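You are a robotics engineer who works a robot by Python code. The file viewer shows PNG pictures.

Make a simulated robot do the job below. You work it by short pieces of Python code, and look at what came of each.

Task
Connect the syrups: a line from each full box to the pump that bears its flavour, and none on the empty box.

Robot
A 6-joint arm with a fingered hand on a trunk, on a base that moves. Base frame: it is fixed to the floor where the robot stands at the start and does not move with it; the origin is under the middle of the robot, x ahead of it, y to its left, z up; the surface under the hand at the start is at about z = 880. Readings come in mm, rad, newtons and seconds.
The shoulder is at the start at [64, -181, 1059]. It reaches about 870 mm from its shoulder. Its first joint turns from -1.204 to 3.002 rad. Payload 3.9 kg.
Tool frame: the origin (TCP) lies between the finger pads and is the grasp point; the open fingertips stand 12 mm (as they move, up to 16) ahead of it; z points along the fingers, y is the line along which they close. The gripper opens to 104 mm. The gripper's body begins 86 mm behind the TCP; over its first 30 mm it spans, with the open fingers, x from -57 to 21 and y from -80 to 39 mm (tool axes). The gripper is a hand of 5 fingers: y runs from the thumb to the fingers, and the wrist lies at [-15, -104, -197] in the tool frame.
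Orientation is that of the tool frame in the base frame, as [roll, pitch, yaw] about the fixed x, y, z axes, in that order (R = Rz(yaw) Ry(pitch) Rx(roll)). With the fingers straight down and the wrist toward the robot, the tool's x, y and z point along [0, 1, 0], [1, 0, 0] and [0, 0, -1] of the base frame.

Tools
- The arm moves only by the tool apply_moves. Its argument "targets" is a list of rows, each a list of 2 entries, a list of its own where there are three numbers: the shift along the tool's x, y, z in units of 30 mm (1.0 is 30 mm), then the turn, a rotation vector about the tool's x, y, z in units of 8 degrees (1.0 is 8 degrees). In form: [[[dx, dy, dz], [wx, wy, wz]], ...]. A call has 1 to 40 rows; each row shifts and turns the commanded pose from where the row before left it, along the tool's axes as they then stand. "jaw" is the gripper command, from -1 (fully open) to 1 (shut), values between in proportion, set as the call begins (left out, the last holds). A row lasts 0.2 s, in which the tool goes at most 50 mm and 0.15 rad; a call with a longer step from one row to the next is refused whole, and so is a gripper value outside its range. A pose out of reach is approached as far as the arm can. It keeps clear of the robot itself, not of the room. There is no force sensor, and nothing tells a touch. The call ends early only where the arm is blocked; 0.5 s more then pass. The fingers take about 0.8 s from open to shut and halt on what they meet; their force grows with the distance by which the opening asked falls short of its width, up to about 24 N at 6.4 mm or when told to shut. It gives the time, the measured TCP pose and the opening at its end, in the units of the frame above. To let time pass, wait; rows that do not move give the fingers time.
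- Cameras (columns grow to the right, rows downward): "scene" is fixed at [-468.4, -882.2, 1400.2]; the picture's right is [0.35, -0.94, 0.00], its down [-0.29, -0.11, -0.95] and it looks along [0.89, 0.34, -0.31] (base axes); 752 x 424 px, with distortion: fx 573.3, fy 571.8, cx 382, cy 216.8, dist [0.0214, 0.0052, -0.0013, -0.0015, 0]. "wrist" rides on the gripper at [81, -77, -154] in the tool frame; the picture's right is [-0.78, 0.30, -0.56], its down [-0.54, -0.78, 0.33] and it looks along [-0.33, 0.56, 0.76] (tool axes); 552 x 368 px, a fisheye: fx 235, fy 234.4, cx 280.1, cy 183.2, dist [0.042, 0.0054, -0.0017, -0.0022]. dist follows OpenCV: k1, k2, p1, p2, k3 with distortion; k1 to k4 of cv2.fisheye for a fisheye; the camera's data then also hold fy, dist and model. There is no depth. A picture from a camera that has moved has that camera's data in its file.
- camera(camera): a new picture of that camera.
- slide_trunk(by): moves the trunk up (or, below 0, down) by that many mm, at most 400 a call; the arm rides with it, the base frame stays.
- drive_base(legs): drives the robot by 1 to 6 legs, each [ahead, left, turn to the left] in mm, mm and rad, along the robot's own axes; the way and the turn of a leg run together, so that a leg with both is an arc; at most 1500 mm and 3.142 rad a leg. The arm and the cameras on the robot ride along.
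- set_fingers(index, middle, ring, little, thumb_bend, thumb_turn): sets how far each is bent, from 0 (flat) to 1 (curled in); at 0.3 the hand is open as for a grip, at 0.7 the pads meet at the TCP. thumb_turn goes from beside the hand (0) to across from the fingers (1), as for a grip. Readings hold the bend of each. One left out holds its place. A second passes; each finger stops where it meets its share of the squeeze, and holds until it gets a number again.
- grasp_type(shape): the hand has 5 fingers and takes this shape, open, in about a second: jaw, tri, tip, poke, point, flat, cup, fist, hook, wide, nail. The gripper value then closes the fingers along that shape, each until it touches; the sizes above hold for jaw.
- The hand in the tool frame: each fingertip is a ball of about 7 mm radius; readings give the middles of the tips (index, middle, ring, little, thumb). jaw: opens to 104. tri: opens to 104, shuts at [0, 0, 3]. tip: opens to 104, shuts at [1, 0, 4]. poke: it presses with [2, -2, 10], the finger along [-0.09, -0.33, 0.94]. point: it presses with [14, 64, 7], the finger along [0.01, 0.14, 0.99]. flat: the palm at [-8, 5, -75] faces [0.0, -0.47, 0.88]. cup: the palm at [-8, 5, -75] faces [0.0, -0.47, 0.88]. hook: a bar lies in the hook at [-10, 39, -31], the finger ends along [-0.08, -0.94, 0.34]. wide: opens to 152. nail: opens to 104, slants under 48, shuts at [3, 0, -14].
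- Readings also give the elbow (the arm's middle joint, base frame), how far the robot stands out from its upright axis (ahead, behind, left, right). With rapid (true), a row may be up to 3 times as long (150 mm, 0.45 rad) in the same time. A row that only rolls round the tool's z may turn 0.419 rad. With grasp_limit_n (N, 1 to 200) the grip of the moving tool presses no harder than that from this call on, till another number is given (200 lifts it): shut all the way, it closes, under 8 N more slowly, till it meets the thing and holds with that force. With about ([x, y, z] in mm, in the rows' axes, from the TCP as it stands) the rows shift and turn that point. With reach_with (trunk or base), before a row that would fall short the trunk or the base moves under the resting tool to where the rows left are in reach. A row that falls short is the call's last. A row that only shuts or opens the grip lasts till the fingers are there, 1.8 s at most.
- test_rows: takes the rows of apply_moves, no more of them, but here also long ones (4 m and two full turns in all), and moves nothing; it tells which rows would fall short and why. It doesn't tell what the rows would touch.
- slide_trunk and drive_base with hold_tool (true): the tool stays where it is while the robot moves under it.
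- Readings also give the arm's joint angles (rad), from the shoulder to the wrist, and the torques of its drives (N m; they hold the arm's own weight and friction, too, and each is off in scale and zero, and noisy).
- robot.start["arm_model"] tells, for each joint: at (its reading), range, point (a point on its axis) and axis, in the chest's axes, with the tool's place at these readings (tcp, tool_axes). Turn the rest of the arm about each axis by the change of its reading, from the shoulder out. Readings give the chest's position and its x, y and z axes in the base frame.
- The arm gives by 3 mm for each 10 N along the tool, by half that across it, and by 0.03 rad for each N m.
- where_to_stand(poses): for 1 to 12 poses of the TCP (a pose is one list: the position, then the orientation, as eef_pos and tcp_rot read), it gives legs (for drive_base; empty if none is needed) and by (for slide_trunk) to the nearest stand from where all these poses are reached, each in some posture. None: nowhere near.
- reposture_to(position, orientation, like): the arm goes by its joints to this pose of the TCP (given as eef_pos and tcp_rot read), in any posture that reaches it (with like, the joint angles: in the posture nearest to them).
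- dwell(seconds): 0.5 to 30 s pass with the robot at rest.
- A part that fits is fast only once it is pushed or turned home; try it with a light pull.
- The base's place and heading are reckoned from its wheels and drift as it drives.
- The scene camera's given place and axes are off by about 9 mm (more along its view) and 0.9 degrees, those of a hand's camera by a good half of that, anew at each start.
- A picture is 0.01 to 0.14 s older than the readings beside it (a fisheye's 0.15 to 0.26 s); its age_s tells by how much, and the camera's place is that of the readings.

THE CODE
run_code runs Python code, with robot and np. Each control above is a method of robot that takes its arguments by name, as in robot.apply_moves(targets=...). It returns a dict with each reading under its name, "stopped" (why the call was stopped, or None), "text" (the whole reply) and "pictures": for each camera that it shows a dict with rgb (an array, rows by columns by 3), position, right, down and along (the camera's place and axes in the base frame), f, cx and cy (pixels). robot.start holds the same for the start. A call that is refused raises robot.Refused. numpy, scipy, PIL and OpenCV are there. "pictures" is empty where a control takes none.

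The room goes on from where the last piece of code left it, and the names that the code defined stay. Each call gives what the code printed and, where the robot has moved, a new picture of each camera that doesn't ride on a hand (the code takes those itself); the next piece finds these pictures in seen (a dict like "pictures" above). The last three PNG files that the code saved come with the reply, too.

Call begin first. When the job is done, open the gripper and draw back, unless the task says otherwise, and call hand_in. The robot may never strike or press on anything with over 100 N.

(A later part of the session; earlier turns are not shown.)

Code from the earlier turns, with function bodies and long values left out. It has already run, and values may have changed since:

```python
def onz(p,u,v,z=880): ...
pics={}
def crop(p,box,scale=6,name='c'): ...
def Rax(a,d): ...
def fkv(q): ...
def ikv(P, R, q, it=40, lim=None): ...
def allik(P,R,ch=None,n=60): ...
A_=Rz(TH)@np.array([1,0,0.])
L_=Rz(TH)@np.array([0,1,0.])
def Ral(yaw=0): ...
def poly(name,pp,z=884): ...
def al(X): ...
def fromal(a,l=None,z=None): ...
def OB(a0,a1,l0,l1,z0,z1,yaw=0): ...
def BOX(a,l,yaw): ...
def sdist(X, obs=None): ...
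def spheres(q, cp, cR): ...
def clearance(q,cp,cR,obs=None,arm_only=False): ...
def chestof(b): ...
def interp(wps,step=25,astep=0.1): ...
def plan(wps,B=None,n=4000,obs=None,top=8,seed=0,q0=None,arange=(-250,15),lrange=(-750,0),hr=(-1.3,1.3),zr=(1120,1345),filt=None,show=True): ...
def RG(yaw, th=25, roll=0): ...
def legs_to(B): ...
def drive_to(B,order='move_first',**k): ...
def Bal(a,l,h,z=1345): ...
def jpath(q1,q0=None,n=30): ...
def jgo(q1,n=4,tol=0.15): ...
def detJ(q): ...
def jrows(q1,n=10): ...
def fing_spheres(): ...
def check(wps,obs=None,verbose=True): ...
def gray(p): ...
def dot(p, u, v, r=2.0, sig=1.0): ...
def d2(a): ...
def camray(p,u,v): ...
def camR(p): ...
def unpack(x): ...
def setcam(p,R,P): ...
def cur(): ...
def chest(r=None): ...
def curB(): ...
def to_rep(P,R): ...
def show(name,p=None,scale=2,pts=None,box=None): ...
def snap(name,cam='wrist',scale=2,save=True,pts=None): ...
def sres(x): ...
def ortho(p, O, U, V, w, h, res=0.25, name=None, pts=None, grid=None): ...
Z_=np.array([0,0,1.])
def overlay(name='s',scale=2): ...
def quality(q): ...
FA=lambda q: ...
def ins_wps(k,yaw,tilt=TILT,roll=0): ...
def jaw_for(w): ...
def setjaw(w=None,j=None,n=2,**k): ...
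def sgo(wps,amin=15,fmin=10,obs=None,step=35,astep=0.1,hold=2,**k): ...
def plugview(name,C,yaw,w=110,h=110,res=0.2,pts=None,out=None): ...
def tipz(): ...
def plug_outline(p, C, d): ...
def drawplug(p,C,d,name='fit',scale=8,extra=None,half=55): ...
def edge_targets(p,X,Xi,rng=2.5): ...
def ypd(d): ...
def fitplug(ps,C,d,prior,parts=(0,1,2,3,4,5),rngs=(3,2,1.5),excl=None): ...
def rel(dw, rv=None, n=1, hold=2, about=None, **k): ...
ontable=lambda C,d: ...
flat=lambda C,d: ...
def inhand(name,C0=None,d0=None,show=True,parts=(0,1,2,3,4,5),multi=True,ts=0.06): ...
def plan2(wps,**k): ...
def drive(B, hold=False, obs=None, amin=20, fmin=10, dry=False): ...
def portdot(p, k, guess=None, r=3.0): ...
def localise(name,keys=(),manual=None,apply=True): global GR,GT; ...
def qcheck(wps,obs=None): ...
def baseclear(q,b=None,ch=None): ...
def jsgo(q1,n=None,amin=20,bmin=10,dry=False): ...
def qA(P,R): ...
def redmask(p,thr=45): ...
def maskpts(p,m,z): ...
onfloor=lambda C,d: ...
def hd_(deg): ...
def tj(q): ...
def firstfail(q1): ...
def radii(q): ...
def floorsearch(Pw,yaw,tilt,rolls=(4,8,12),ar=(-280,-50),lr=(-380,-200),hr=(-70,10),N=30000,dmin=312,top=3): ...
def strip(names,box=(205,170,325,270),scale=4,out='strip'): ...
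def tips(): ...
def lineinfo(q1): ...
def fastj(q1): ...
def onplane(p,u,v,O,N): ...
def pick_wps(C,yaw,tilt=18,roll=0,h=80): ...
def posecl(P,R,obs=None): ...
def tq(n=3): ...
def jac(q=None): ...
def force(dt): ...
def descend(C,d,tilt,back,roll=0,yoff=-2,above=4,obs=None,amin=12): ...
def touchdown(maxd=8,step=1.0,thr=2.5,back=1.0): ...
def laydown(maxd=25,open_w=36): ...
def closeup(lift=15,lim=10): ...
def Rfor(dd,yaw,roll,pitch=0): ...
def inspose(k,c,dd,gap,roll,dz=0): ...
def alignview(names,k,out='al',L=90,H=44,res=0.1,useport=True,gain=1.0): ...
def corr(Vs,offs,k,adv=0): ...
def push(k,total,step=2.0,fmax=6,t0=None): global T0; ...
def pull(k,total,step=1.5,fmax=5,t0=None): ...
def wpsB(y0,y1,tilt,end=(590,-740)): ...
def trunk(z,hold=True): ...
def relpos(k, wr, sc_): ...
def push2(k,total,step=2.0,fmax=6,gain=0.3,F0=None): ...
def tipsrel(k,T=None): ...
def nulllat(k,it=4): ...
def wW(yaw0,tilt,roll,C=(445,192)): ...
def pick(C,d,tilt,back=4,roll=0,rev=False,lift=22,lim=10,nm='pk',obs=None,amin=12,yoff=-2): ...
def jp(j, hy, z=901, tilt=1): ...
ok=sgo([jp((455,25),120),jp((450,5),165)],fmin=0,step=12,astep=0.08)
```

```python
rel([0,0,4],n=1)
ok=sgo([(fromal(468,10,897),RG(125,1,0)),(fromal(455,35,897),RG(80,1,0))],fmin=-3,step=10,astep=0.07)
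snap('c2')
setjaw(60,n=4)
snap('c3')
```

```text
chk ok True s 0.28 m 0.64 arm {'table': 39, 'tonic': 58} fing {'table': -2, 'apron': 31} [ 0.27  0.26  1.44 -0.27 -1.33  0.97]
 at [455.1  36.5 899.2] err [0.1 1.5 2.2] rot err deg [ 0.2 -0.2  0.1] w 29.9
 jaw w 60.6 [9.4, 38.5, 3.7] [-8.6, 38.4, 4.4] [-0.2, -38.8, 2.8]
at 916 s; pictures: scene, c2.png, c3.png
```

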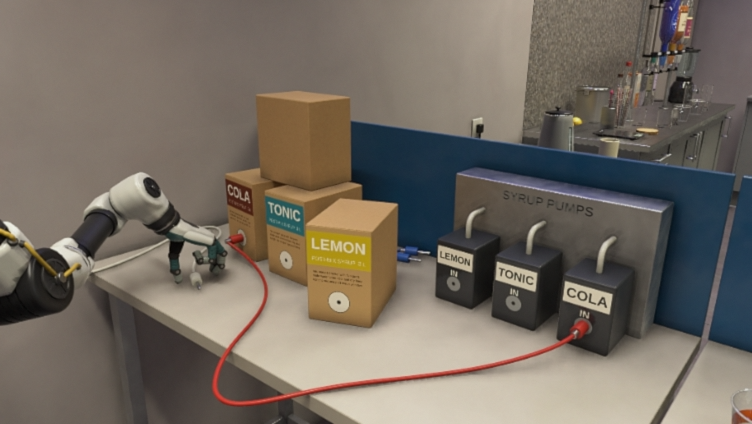

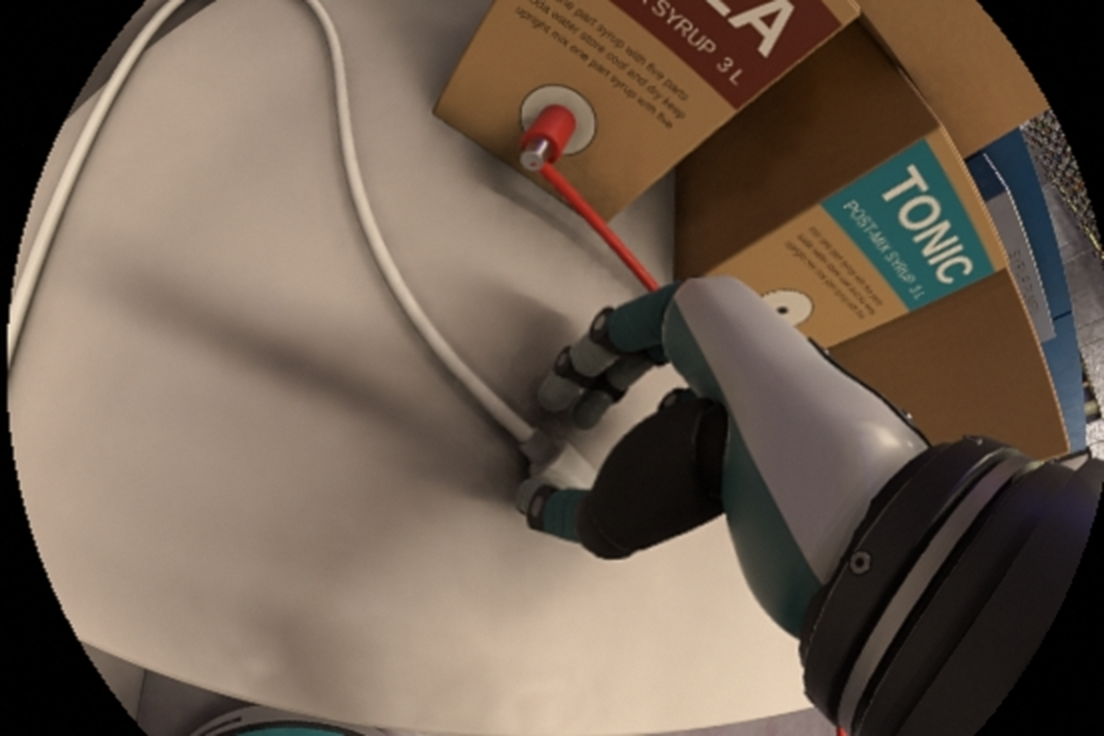

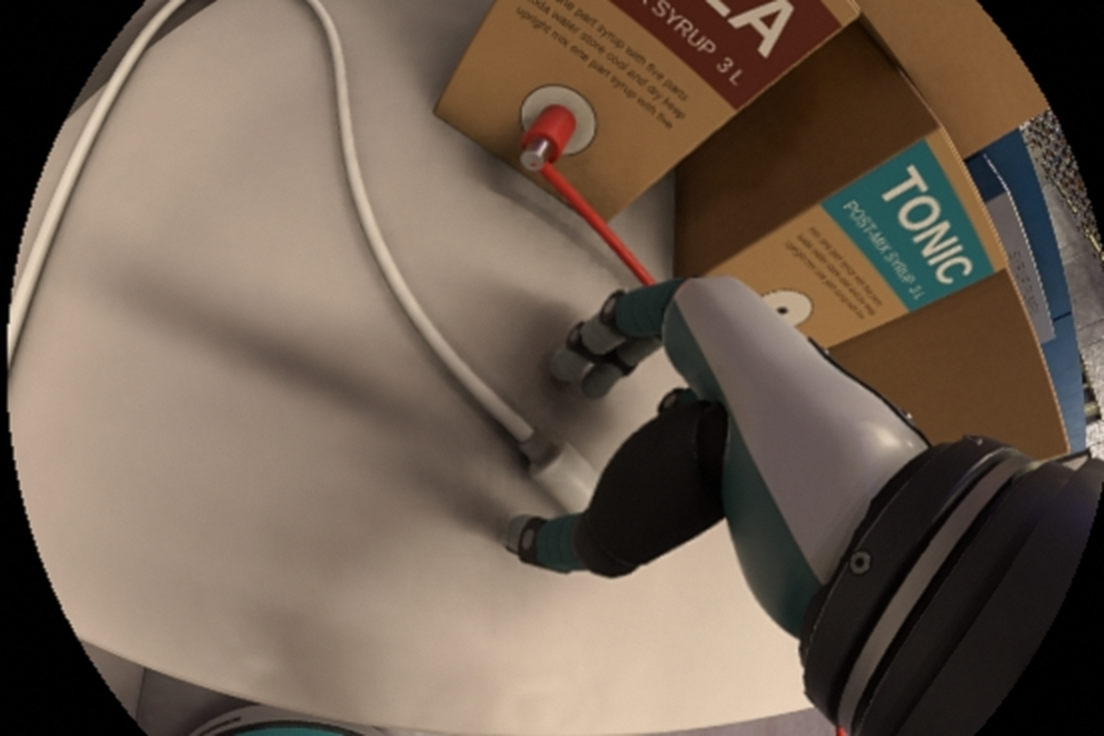

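```python
ok=sgo([(fromal(455,36,980),RG(85,1,0)),(fromal(410,130,1030),RG(140,0,0))],fmin=-3)
snap('c4');snap('s_a','scene',save=False)
ortho('c4',fromal(480,150,886),-L_,-A_,500,560,0.7,name='o',grid=50);
crop(pics['s_a'],(40,190,280,310),5,'c')
```

```text
chk ok True s 0.38 m 0.46 arm {'table': 44} fing {'table': 2, 'apron': 36} [ 0.41  0.34  1.8   0.36 -1.55  0.02]
 at [ 410.4  129.  1028.9] err [ 0.4 -1.  -1.1] rot err deg [-0.2  0.  -0.1] w 60.6
at 919 s; pictures: scene, c4.png, o.png, c.png
```

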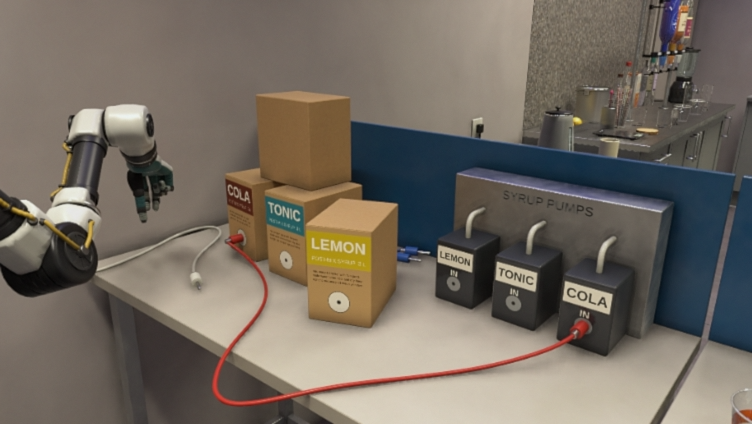

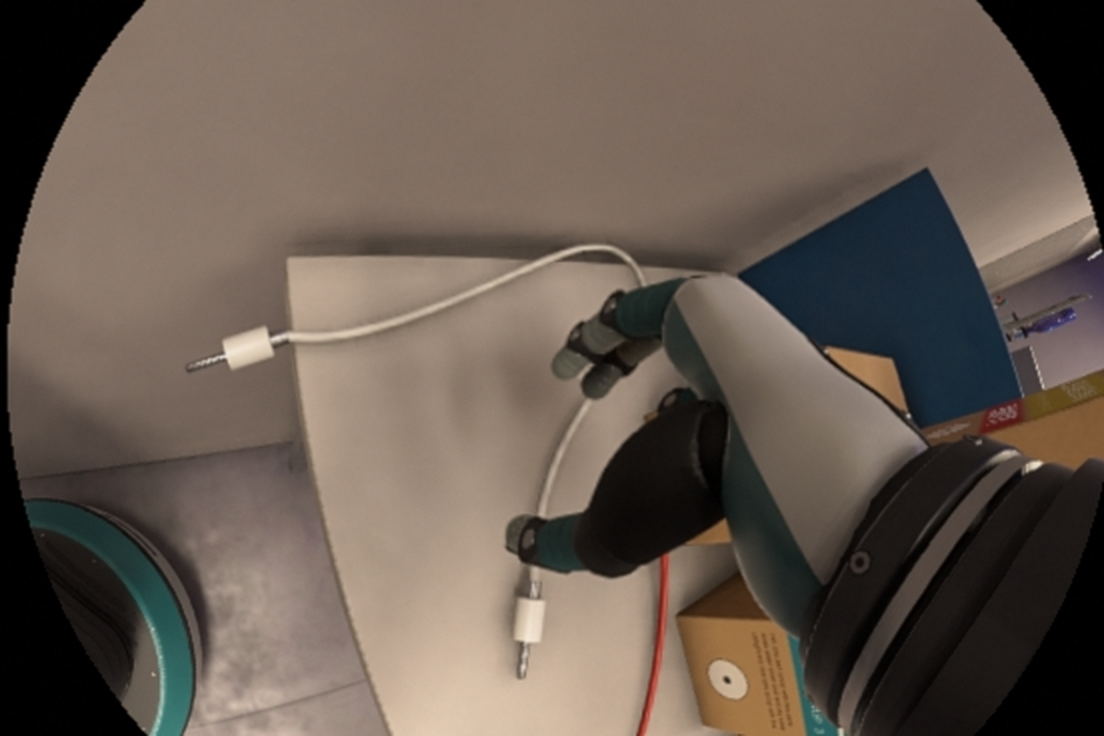

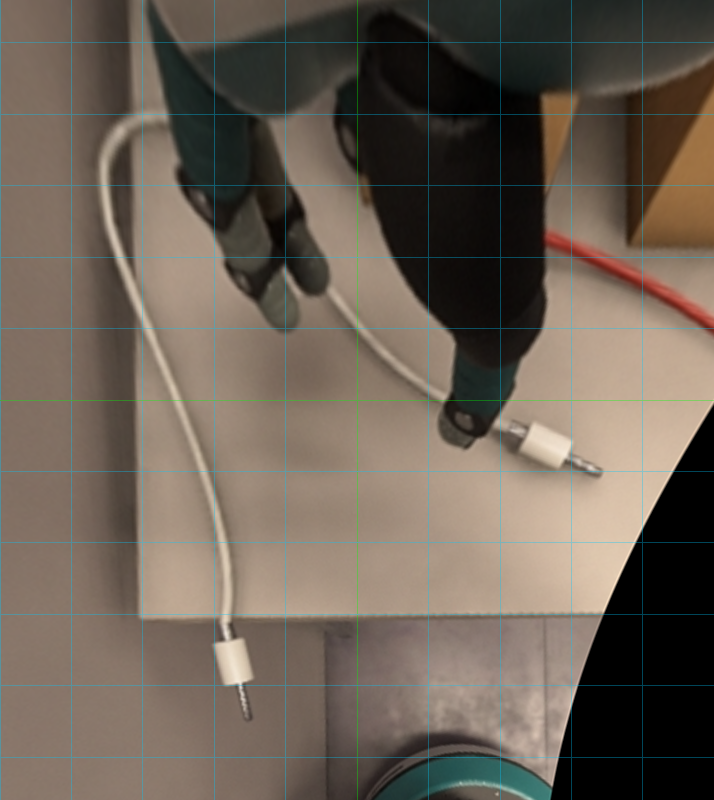

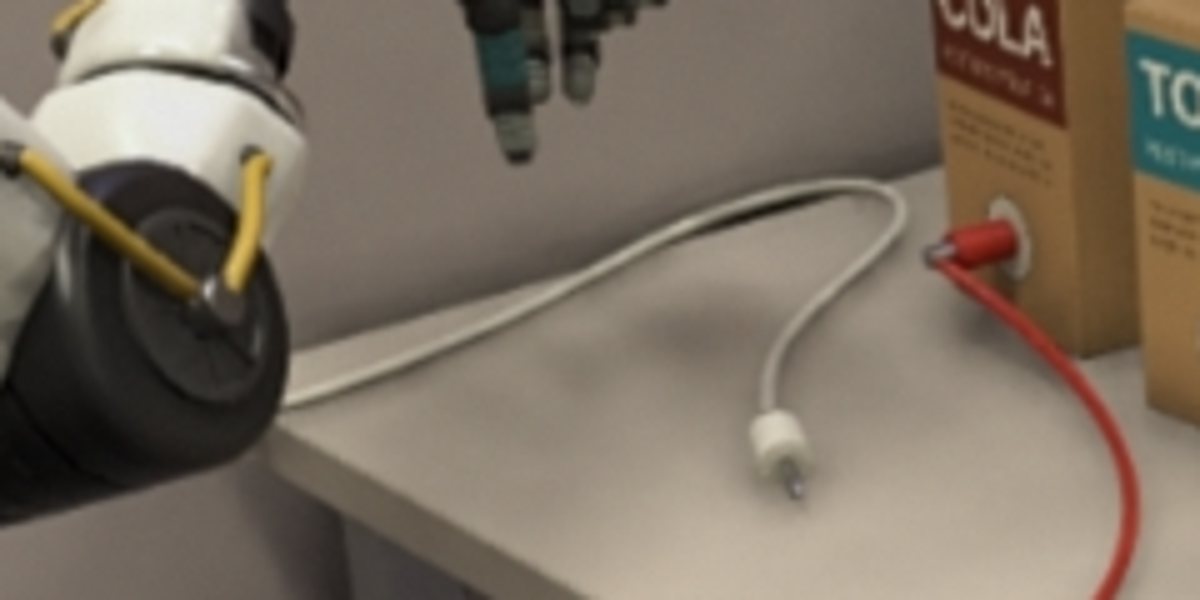

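```python
ok=sgo([(fromal(340,200,980),RG(165,0,0))])
snap('c5')
p=pics['c4'];C=onz(p,*d2((248,347)),884);tp=onz(p,*d2((188,369)),876);d=(tp-C)/np.linalg.norm(tp-C)
free=lambda C,d:np.zeros(1)
C,d,e=fitplug(['c4','c5'],C,d,free,rngs=(8,5,3,2,1.5));print(al(C),ypd(d),e);drawplug(pics['c5'],C,d)
Cw1,dw1=C,d
Ca=al(C);y1=ypd(d)[0]+180
for roll in (20,30,45):
    w=[(C+[0,0,50],RG(y1,8,roll)),(C,RG(y1,8,roll)),(C+[0,0,35],RG(y1,5,roll)),(fromal(360,140,920),RG(40,0,roll*0.6)),(fromal(385,0,920),RG(65,0,5)),(fromal(395,-150,920),RG(80,0,0))]
    print(roll);plan2(w,arange=(-290,15),lrange=(-400,-10),top=2,n=3000)
```

```text
chk ok True s 0.38 m 0.46 arm {} fing {} [ 0.41  0.13  1.72  0.42 -1.54 -0.41]
 at [341.4 199.2 979.9] err [ 1.4 -0.8 -0.1] rot err deg [-0.1  0.4 -0.1] w 60.6
[297.2 236.  885.7] (-170.3, -12.3) 0.38
20
a,l [-280.6  -10. ] h 0.44 z 1345 | sc 0.44 s 0.21 m 0.25 cl 15 [ 0.79 -0.12  0.86 -0.39 -1.75  2.27] [-0.14  0.87  1.64  0.28 -1.16  1.15]
a,l [-244.4  -66.2] h 0.51 z 1332 | sc 0.42 s 0.21 m 0.20 cl 15 [ 0.82 -0.17  0.86 -0.41 -1.8   2.37] [-0.25  0.89  1.83  0.24 -1.29  1.34]
30
a,l [-290.   -81.2] h 0.58 z 1337 | sc 1.07 s 0.20 m 0.31 cl 53 [ 0.83  0.01  0.87 -0.16 -1.7   2.37] [-0.23  0.96  1.68  0.31 -1.21  1.35]
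a,l [-290.   -57.3] h 0.48 z 1329 | sc 1.05 s 0.21 m 0.30 cl 53 [ 0.84 -0.07  0.88 -0.21 -1.71  2.32] [-0.06  0.83  1.65  0.25 -1.26  1.14]
45
a,l [-272.1  -97.7] h 0.54 z 1335 | sc 1.18 s 0.20 m 0.35 cl 110 [ 0.71 -0.01  1.09  0.02 -1.64  2.37] [-0.09  0.78  1.71  0.19 -1.32  1.21]
a,l [-268.5  -94.5] h 0.52 z 1330 | sc 1.16 s 0.21 m 0.34 cl 110 [ 0.71 -0.03  1.11  0.01 -1.65  2.36] [-0.07  0.77  1.72  0.18 -1.34  1.19]
at 920 s; pictures: scene, c5.png, fit.png
```

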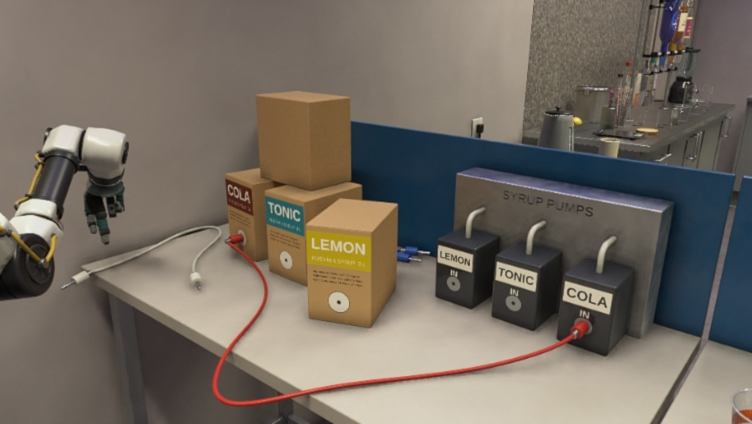

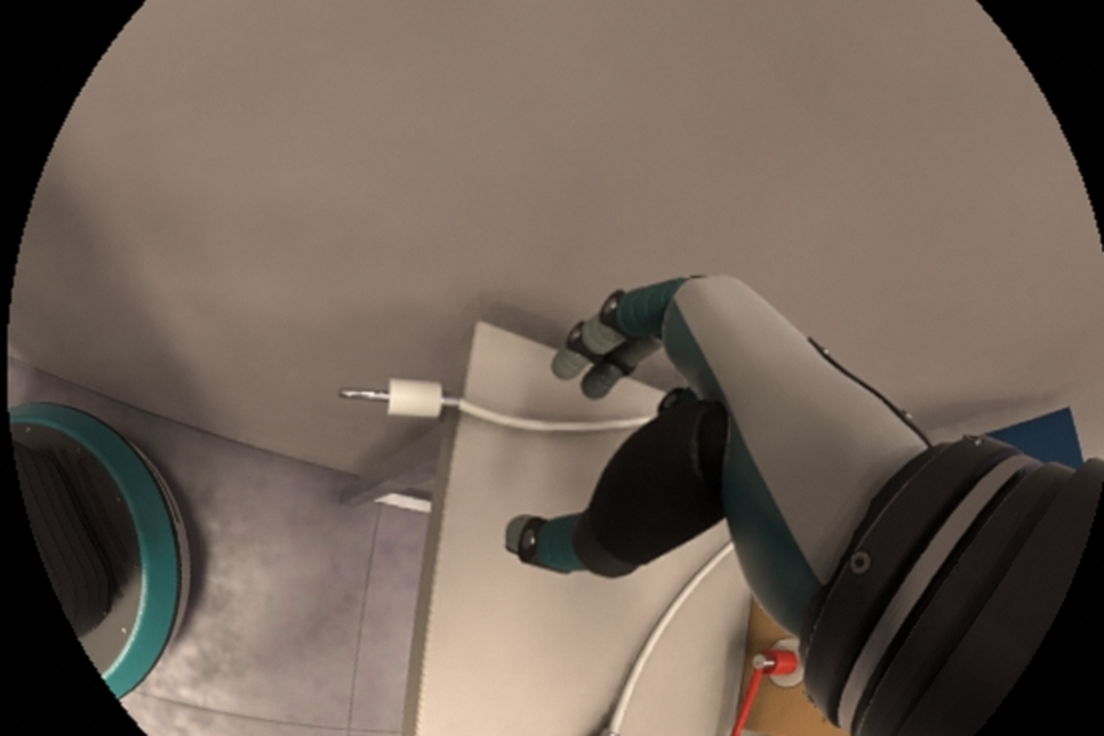

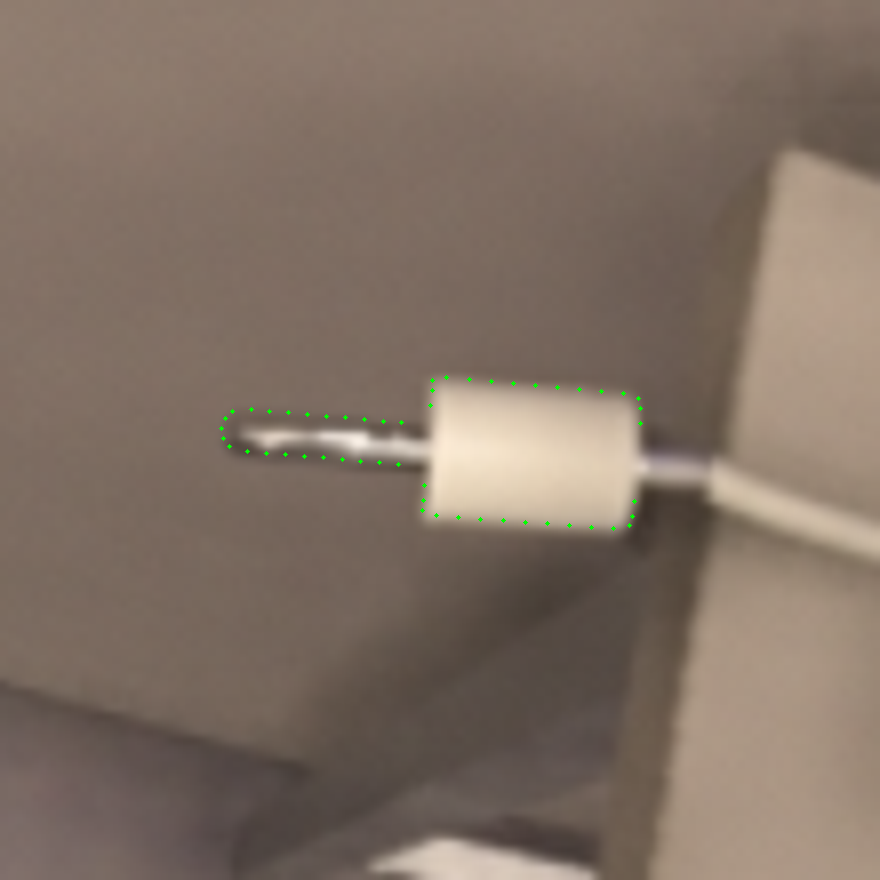

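```python
setjaw(36)
ok=sgo([(fromal(400,130,1000),RG(90,5,10))])
ok=ok and drive(Bal(-270,-88,0.54))
Rg=RG(y1,12,40)
ok=ok and sgo([(fromal(300,170,985),RG(45,10,30)),(Cw1-Rg@np.array([0,0,55.]),Rg)])
snap('c6')
C,d,e=fitplug(['c6'],Cw1,dw1,lambda C,d:np.array([(C[2]-Cw1[2])/0.5,(d[2]-dw1[2])/0.02]),rngs=(10,6,3,2,1.5));print(al(C),ypd(d),e);drawplug(pics['c6'],C,d)
```

```text
jaw w 37.4 [9.2, 26.2, 4.6] [-9.0, 25.8, 4.8] [0.0, -27.0, 4.1]
 chk ok True s 0.43 m 0.31 arm {} fing {} [ 0.48  0.12  1.62 -0.17 -1.7   0.75]
 at [ 398.1  131.3 1001.7] err [-1.9  1.3  1.7] rot err deg [ 0.1 -0.3  0.4] w 37.7
 drive chk s 0.45 m 0.31 {} {} tcp end [ 305.7  112.5 1004.4] [ 0.47  0.12  1.63 -0.17 -1.7   0.74]
 base [-271.1  -91.9] 0.536 tcp [ 304.7  112.  1000.3] stop None w 37.7
 chk ok True s 0.41 m 0.16 arm {'table': 59} fing {'table': 26} [ 0.58 -0.01  1.25 -0.09 -1.67  2.39]
 at [291.8 201.1 927.5] err [-0.   1.1  0.6] rot err deg [ 0.  -0.1  0.2] w 37.7
[299.5 236.4 885.8] (-170.9, -12.0) 0.17
at 931 s; pictures: scene, c6.png, fit.png
```

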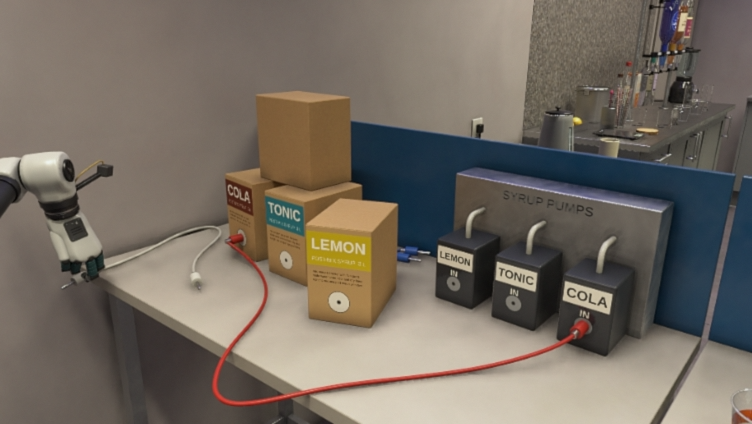

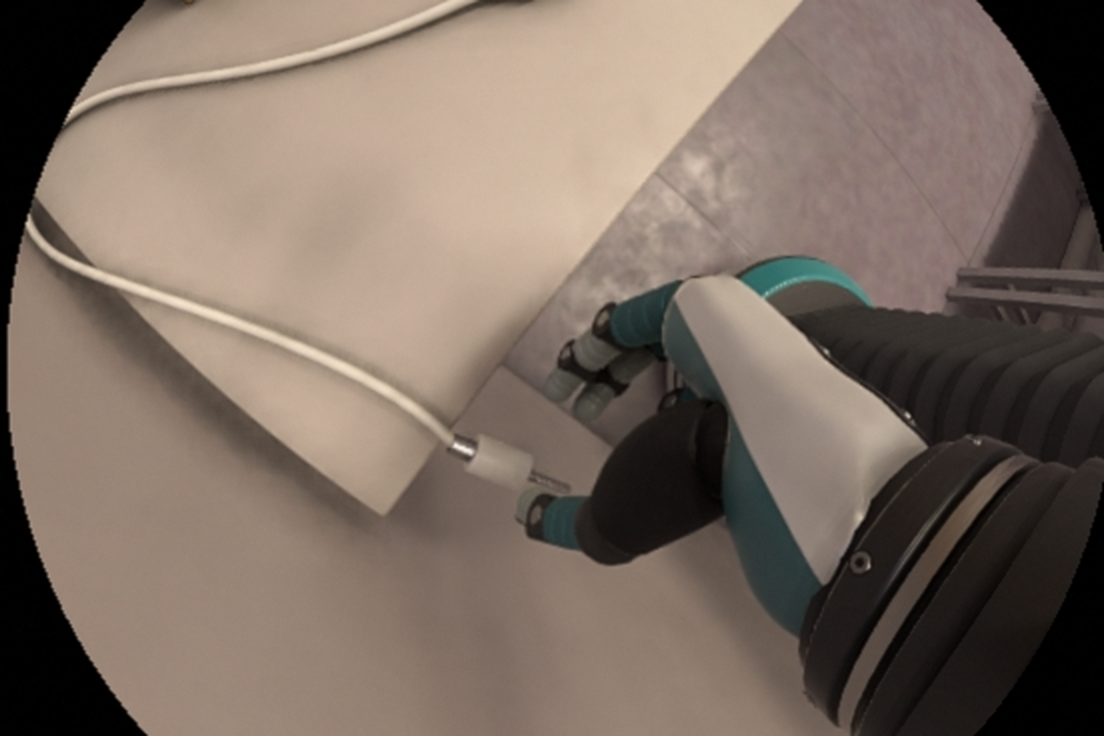

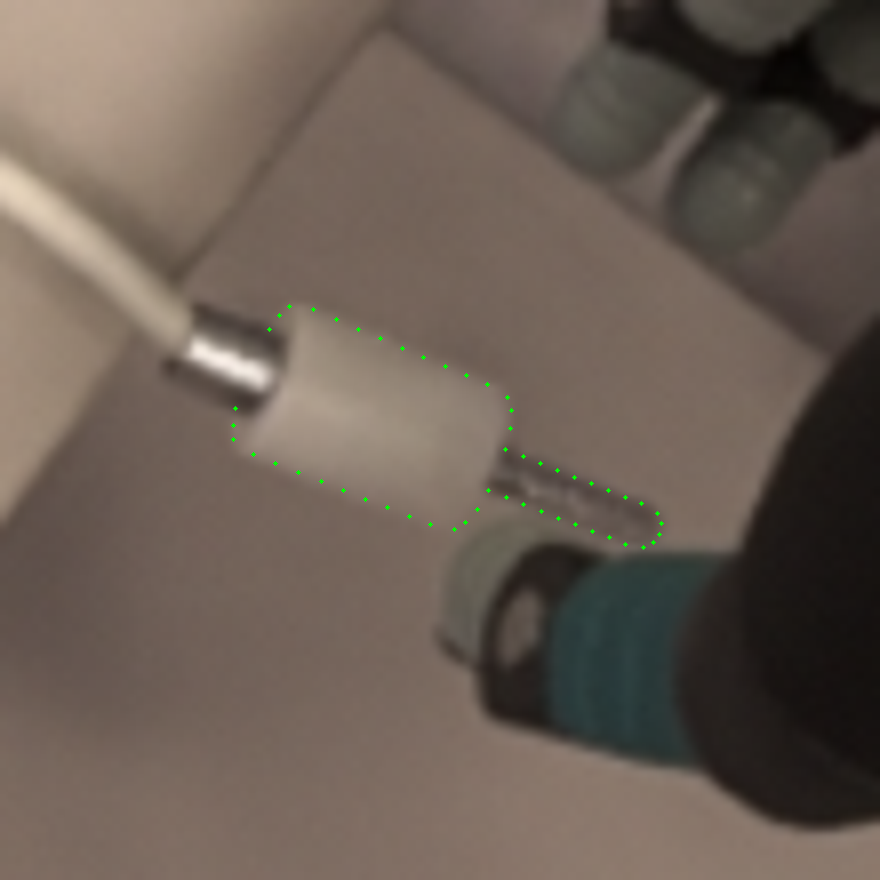

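```python
Rg=RG(ypd(d)[0]+180,12,40)
ok=sgo([(C-Rg@np.array([0.5,-1.5,0.5]),Rg)],fmin=0,step=10)
snap('c7')
C1,d1,e=fitplug(['c6','c7'],C,d,lambda C,d:np.array([(C[2]-Cw1[2])/2,(d[2]-dw1[2])/0.04]),rngs=(3,2,1.5),parts=(0,1,2,3,4,5));P,R=cur();print(R.T@(C1-P),R.T@d1,e);drawplug(pics['c7'],C1,d1)
```

```text
chk ok True s 0.30 m 0.33 arm {'table': 26} fing {'table': 7, 'apron': 33} [ 0.68 -0.04  0.94 -0.11 -1.46  2.44]
 at [299.6 233.4 885.6] err [ 0.4 -1.5  0.5] rot err deg [-0.   0.1 -0.2] w 37.7
[ 0.2 -2.7  1. ] [-1.   0.1 -0. ] 0.15
at 933 s; pictures: scene, c7.png, fit.png
```

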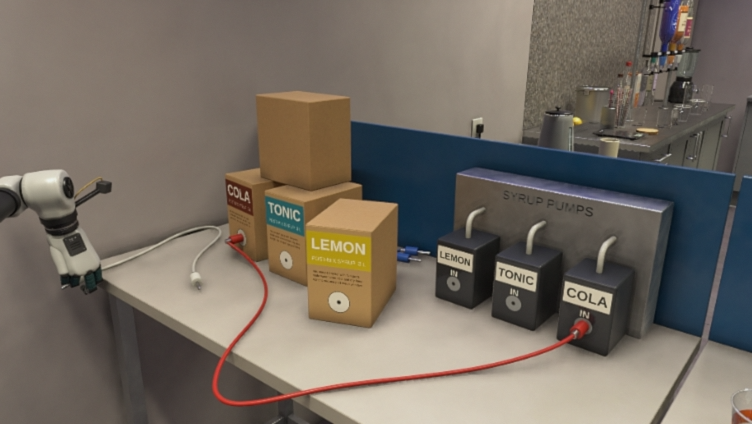

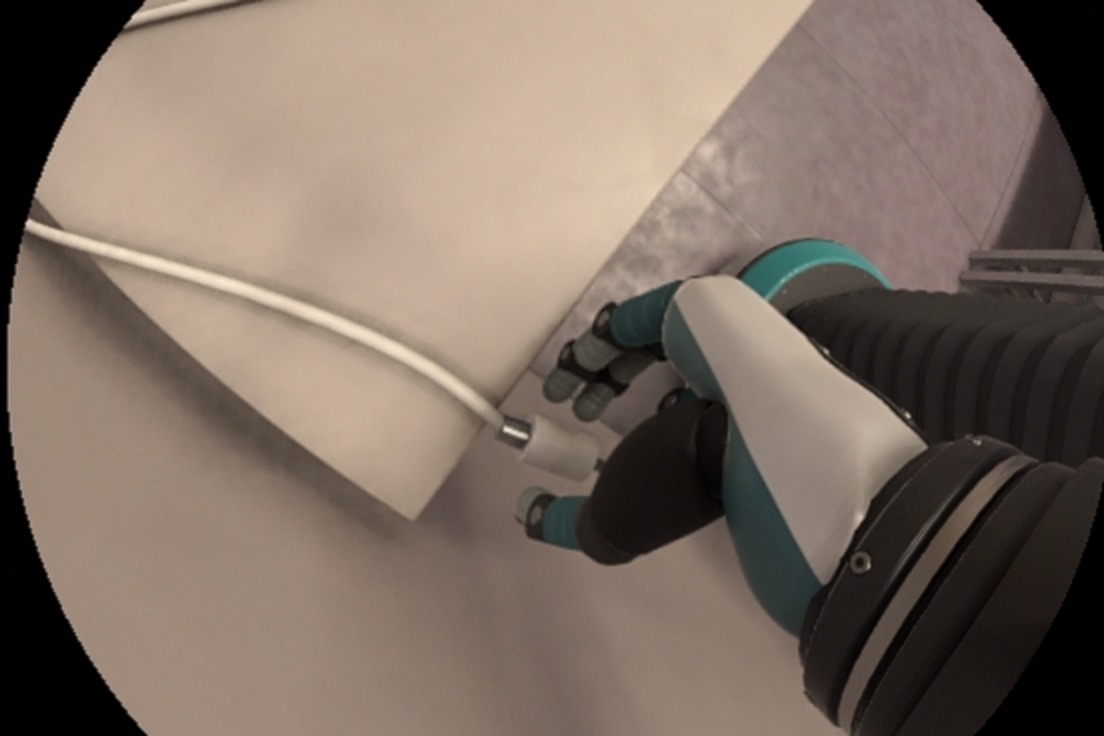

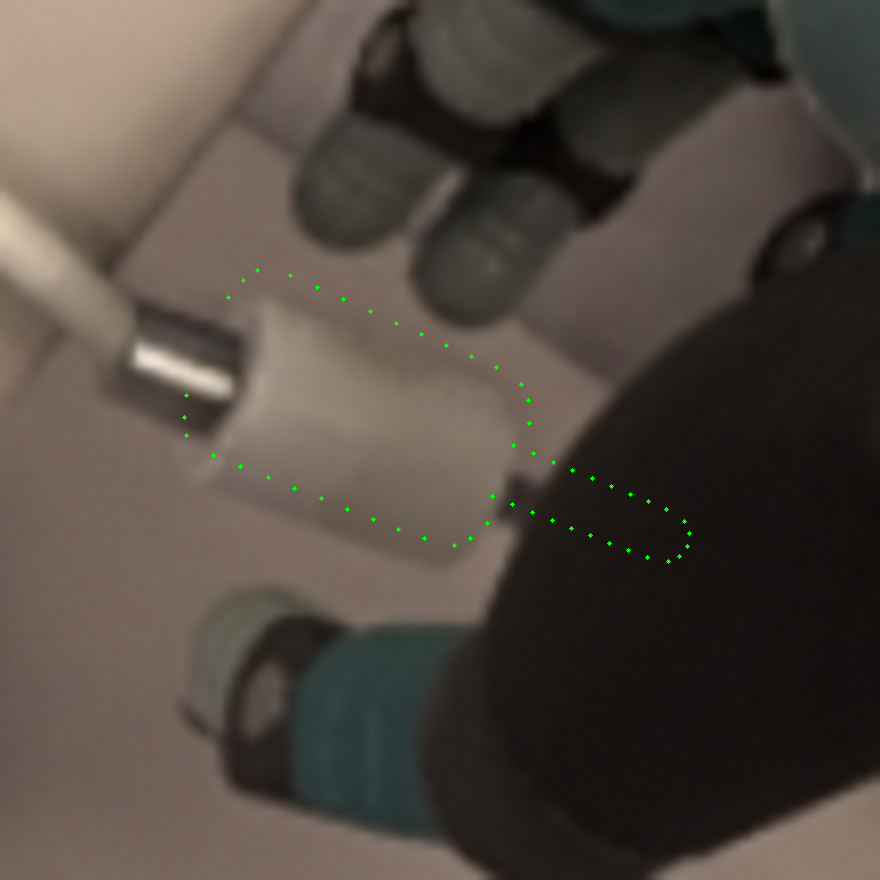

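```python
P,R=cur();rel(R@np.array([0,-1.0,1.5]))
setjaw(22,n=2,grasp_limit_n=10); setjaw(j=1,n=4,grasp_limit_n=10)
snap('c7',save=False)
P,R=cur()
ok=sgo([(P+Z_*35,RG(12,5,35))],fmin=-5,step=10)
snap('c8');tips()
```

```text
jaw w 20.3 [8.8, 16.3, 4.4] [-8.0, 17.0, 2.5] [0.1, -15.2, 1.9]
 jaw w 19.2 [9.2, 15.5, 3.9] [-8.1, 16.1, 3.4] [0.1, -15.4, 1.6]
 chk ok True s 0.25 m 0.36 arm {'table': 25} fing {'table': 8, 'apron': 37} [ 0.81 -0.03  0.84 -0.09 -1.62  2.3 ]
 at [299.4 236.1 920. ] err [-0.1  0.4  0.9] rot err deg [-0.1  0.2  0. ] w 19.2
 w 19.2 [9.2, 15.5, 3.9] [-8.1, 16.1, 3.4] [0.1, -15.4, 1.6]
at 938 s; pictures: scene, c8.png
```

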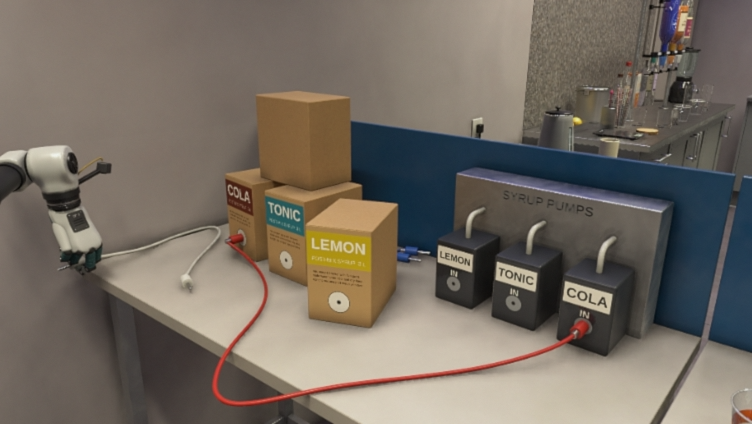

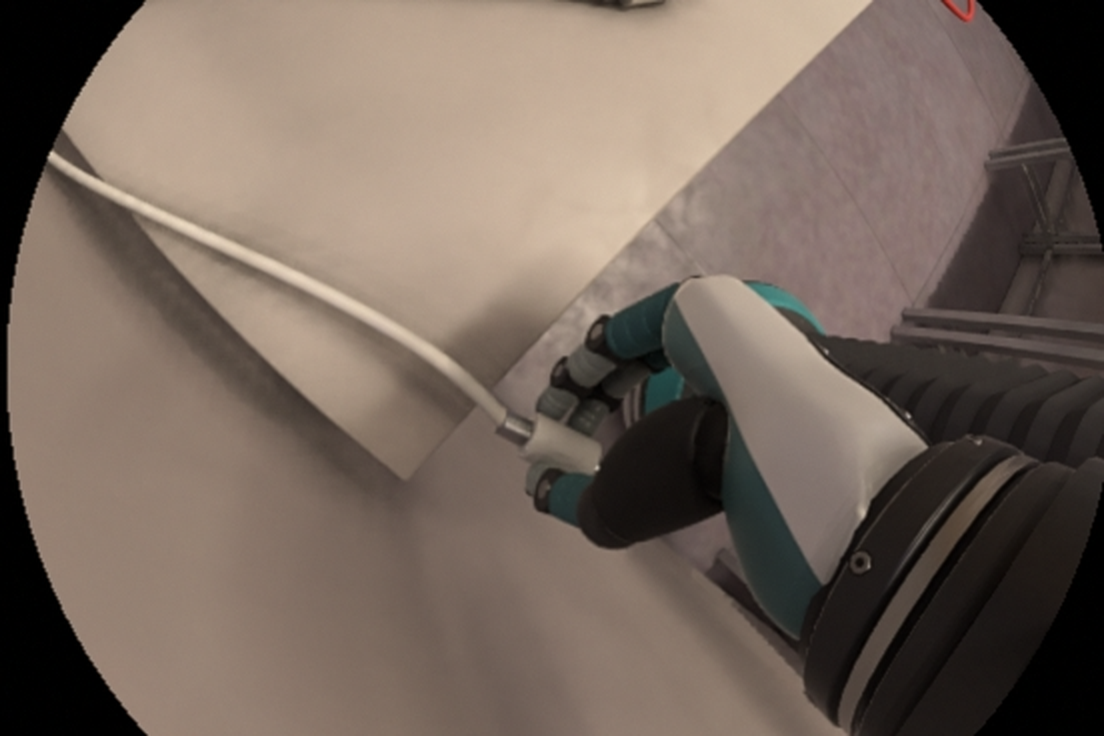

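```python
ok=sgo([(fromal(330,160,925),RG(27,0,32)),(fromal(368,80,925),RG(45,0,28)),(fromal(385,0,925),RG(58,0,25))],fmin=5,step=14,astep=0.07)
snap('c8');tips()
```

```text
chk ok True s 0.25 m 0.27 arm {'table': 46} fing {'table': 19} [ 0.53  0.43  1.22  0.17 -1.7   1.25]
 at [384.1  -1.1 925.4] err [-0.9 -1.1  0.4] rot err deg [-0.  -0.2  0.2] w 17.3
 w 17.3 [8.0, 15.6, 4.4] [-8.8, 16.3, 3.1] [-0.5, -15.2, 3.0]
at 943 s; pictures: scene, c8.png
```

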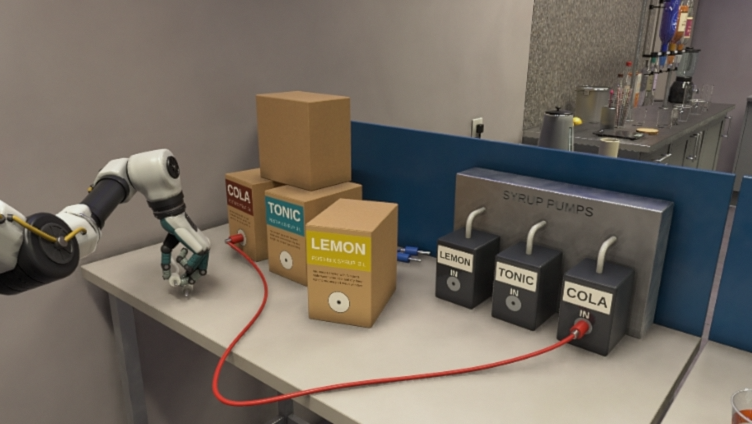

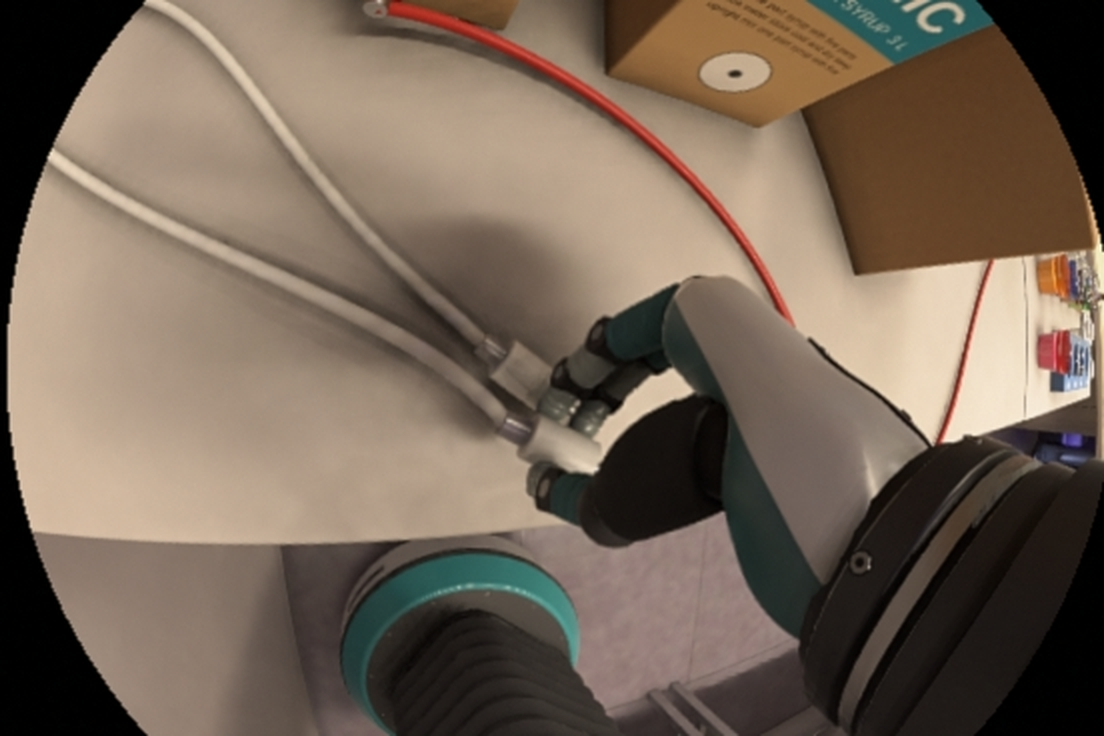

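```python
def RP(yaw,tilt,roll):
    # reversed/forward hold with the roll taken about the plug's own (tool x) axis
    return Ral(yaw)@Rax([0,1,0],-tilt)@Rax([1,0,0],roll)@np.diag([1.,-1,-1])
print(np.abs(RP(40,-30,0)-RG(40,-30,0)).max(),np.abs(RP(40,0,25)-RG(40,0,25)).max())
KF=[(fromal(385,0,925),RP(58,0,25)),(fromal(420,45,1020),RP(65,-25,20)),(fromal(450,80,1150),RP(85,-50,10)),(fromal(460,80,1300),RP(115,-62,5)),(fromal(460,50,1480),RP(145,-70,0)),(fromal(450,-150,1480),RP(145,-70,0)),(fromal(450,-380,1300),RP(120,-55,0)),(fromal(540,-560,1080),RP(115,-25,0)),(fromal(630,-610,905),RP(130,0,0))]
for m in (5,7,9):
    print(m,'here');plan(KF[:m],B=curB(),n=60,filt=FA,top=1)
    plan2(KF[:m],arange=(-290,15),lrange=(-500,-10),top=2,n=3000)
```

```text
0.0 0.0
5 here
none at step 5 of 28 [ 420.   45. 1020.]
none
7 here
none at step 5 of 49 [ 420.   45. 1020.]
none
9 here
none at step 5 of 70 [ 420.   45. 1020.]
none
at 943 s; pictures: none, as the robot has not moved
```

```python
def feas(P,Rs,B=None,obs=None,filt=FA):
    B=curB() if B is None else B;n=len(Rs);m=6
    cp,cR=chestof(np.tile(B,(n*m,1)));R=np.repeat(np.array(Rs),m,0)
    rs=np.random.RandomState(0);q=np.tile(np.array([0.6,0.4,0,1.3,0,-1.4,1.]),(n*m,1));q[:,6]=np.tile(np.linspace(-2.5,2.5,m),n);q[:,4]=rs.uniform(-1,1,n*m)
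    qq,e=ikv(np.einsum('nji,nj->ni',cR,P-cp),cR.transpose(0,2,1)@R,q,it=30)
    s,mm=quality(qq);cl=np.min(list(clearance(qq,cp,cR,obs).values()),0);ok=(e<5e-3)
    if filt:ok&=filt(qq)
    sc=np.where(ok,np.minimum.reduce([s/0.2,mm/0.3,cl/50]),-1).reshape(n,m);return sc.max(1),qq.reshape(n,m,7)[np.arange(n),sc.argmax(1)]
rolls=np.arange(-90,91,15)
print('roll',rolls)
for pos,yw,tl in [((400,20,1020),65,-25),((420,30,1020),90,-25),((450,30,1150),75,-45),((450,30,1150),100,-45),((460,20,1300),90,-60),((460,20,1300),130,-60),((460,0,1480),140,-70),((460,0,1480),180,-70),((460,-200,1480),120,-65),((460,-200,1480),160,-65)]:
    sc,_=feas(fromal(*pos),[RP(yw,tl,r) for r in rolls]);print(pos,yw,tl,np.array2string(sc.clip(0,9),precision=1))
```

```text
roll [-90 -75 -60 -45 -30 -15   0  15  30  45  60  75  90]
(400, 20, 1020) 65 -25 [0.7 1.3 1.7 1.6 1.6 1.2 0.8 0.6 0.  0.  0.  0.  0. ]
(420, 30, 1020) 90 -25 [0.9 1.5 1.4 1.6 1.9 1.9 1.5 1.1 0.  0.  0.  0.  0. ]
(450, 30, 1150) 75 -45 [1.3 1.4 1.7 1.8 1.7 1.3 0.  0.  0.  0.  0.  0.  0. ]
(450, 30, 1150) 100 -45 [1.1 0.8 1.1 1.7 2.  1.9 1.4 0.7 0.  0.  0.  0.  0. ]
(460, 20, 1300) 90 -60 [0.5 1.4 1.8 2.  1.9 1.5 0.8 0.  0.  0.  0.  0.  0. ]
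(460, 20, 1300) 130 -60 [0.  0.  0.3 1.1 1.7 2.  1.7 1.4 1.1 0.  0.  0.  0. ]
(460, 0, 1480) 140 -70 [0.  0.  0.  1.  1.5 1.5 1.6 1.6 1.2 0.  0.  0.  0. ]
(460, 0, 1480) 180 -70 [0.  0.  0.9 0.9 0.8 1.  1.3 1.1 1.2 1.5 1.6 1.  0. ]
(460, -200, 1480) 120 -65 [0.  0.  0.  0.  0.  0.9 0.9 0.9 0.9 0.5 0.  0.  0. ]
(460, -200, 1480) 160 -65 [0.  0.  0.  0.  0.  0.  0.  0.6 0.5 0.8 1.  1.  0. ]
at 943 s; pictures: none, as the robot has not moved
```

```python
KF=[(fromal(415,35,1010),RP(68,-22,5)),(fromal(450,45,1150),RP(88,-48,-12)),(fromal(465,40,1300),RP(112,-64,-12)),(fromal(465,10,1480),RP(135,-72,-8))]
print(check(KF))
ok=sgo(KF[:2],fmin=5,step=16,astep=0.06)
snap('c8');tips()
```

```text
chk ok True s 0.24 m 0.26 arm {'table': 55} fing {'table': 22} [ 1.23  0.25  1.47 -0.57 -1.48 -1.04]
(np.True_, 55, 22)
 chk ok True s 0.24 m 0.26 arm {'table': 55} fing {'table': 22} [ 0.92  0.13  0.91 -1.01 -1.53  0.28]
 at [ 451.4   44.3 1149.8] err [ 1.4 -0.7 -0.2] rot err deg [-0.  -0.2 -0.2] w 18.1
 w 18.1 [8.8, 15.3, 3.8] [-8.8, 16.3, 3.1] [0.9, -14.7, 1.7]
at 948 s; pictures: scene, c8.png
```

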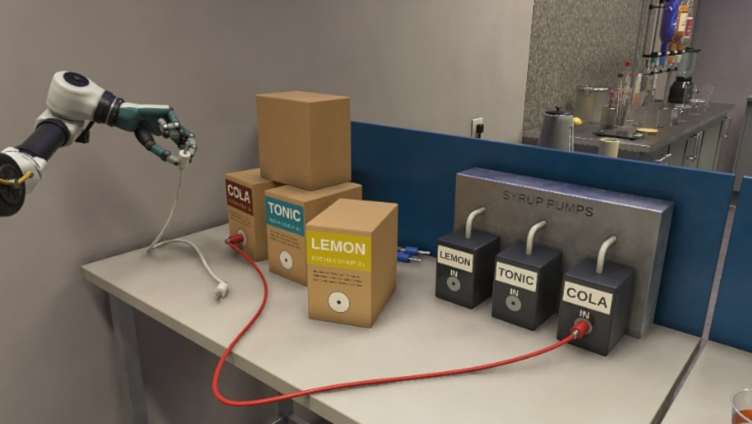

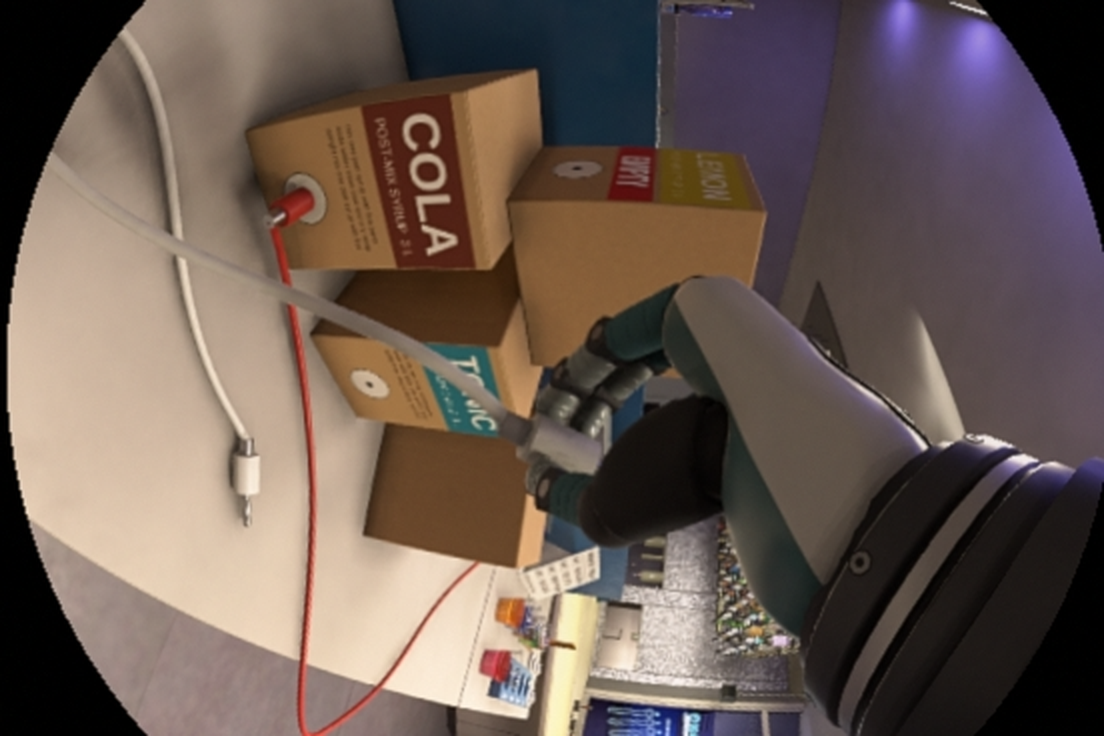

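```python
ok=sgo([(fromal(465,50,1300),RP(112,-64,-12)),(fromal(470,30,1470),RP(135,-76,-8))],fmin=5,step=16,astep=0.06)
snap('c8');tips()
```

```text
chk ok True s 0.30 m 0.47 arm {} fing {} [ 1.2   0.21  1.44 -0.65 -1.38 -1.04]
 at [ 470.7   29.4 1468.4] err [ 0.7 -0.6 -1.6] rot err deg [0.1 0.2 0.3] w 18.2
 w 18.2 [8.8, 15.3, 3.8] [-8.8, 16.3, 3.1] [0.9, -14.7, 1.7]
at 954 s; pictures: scene, c8.png
```

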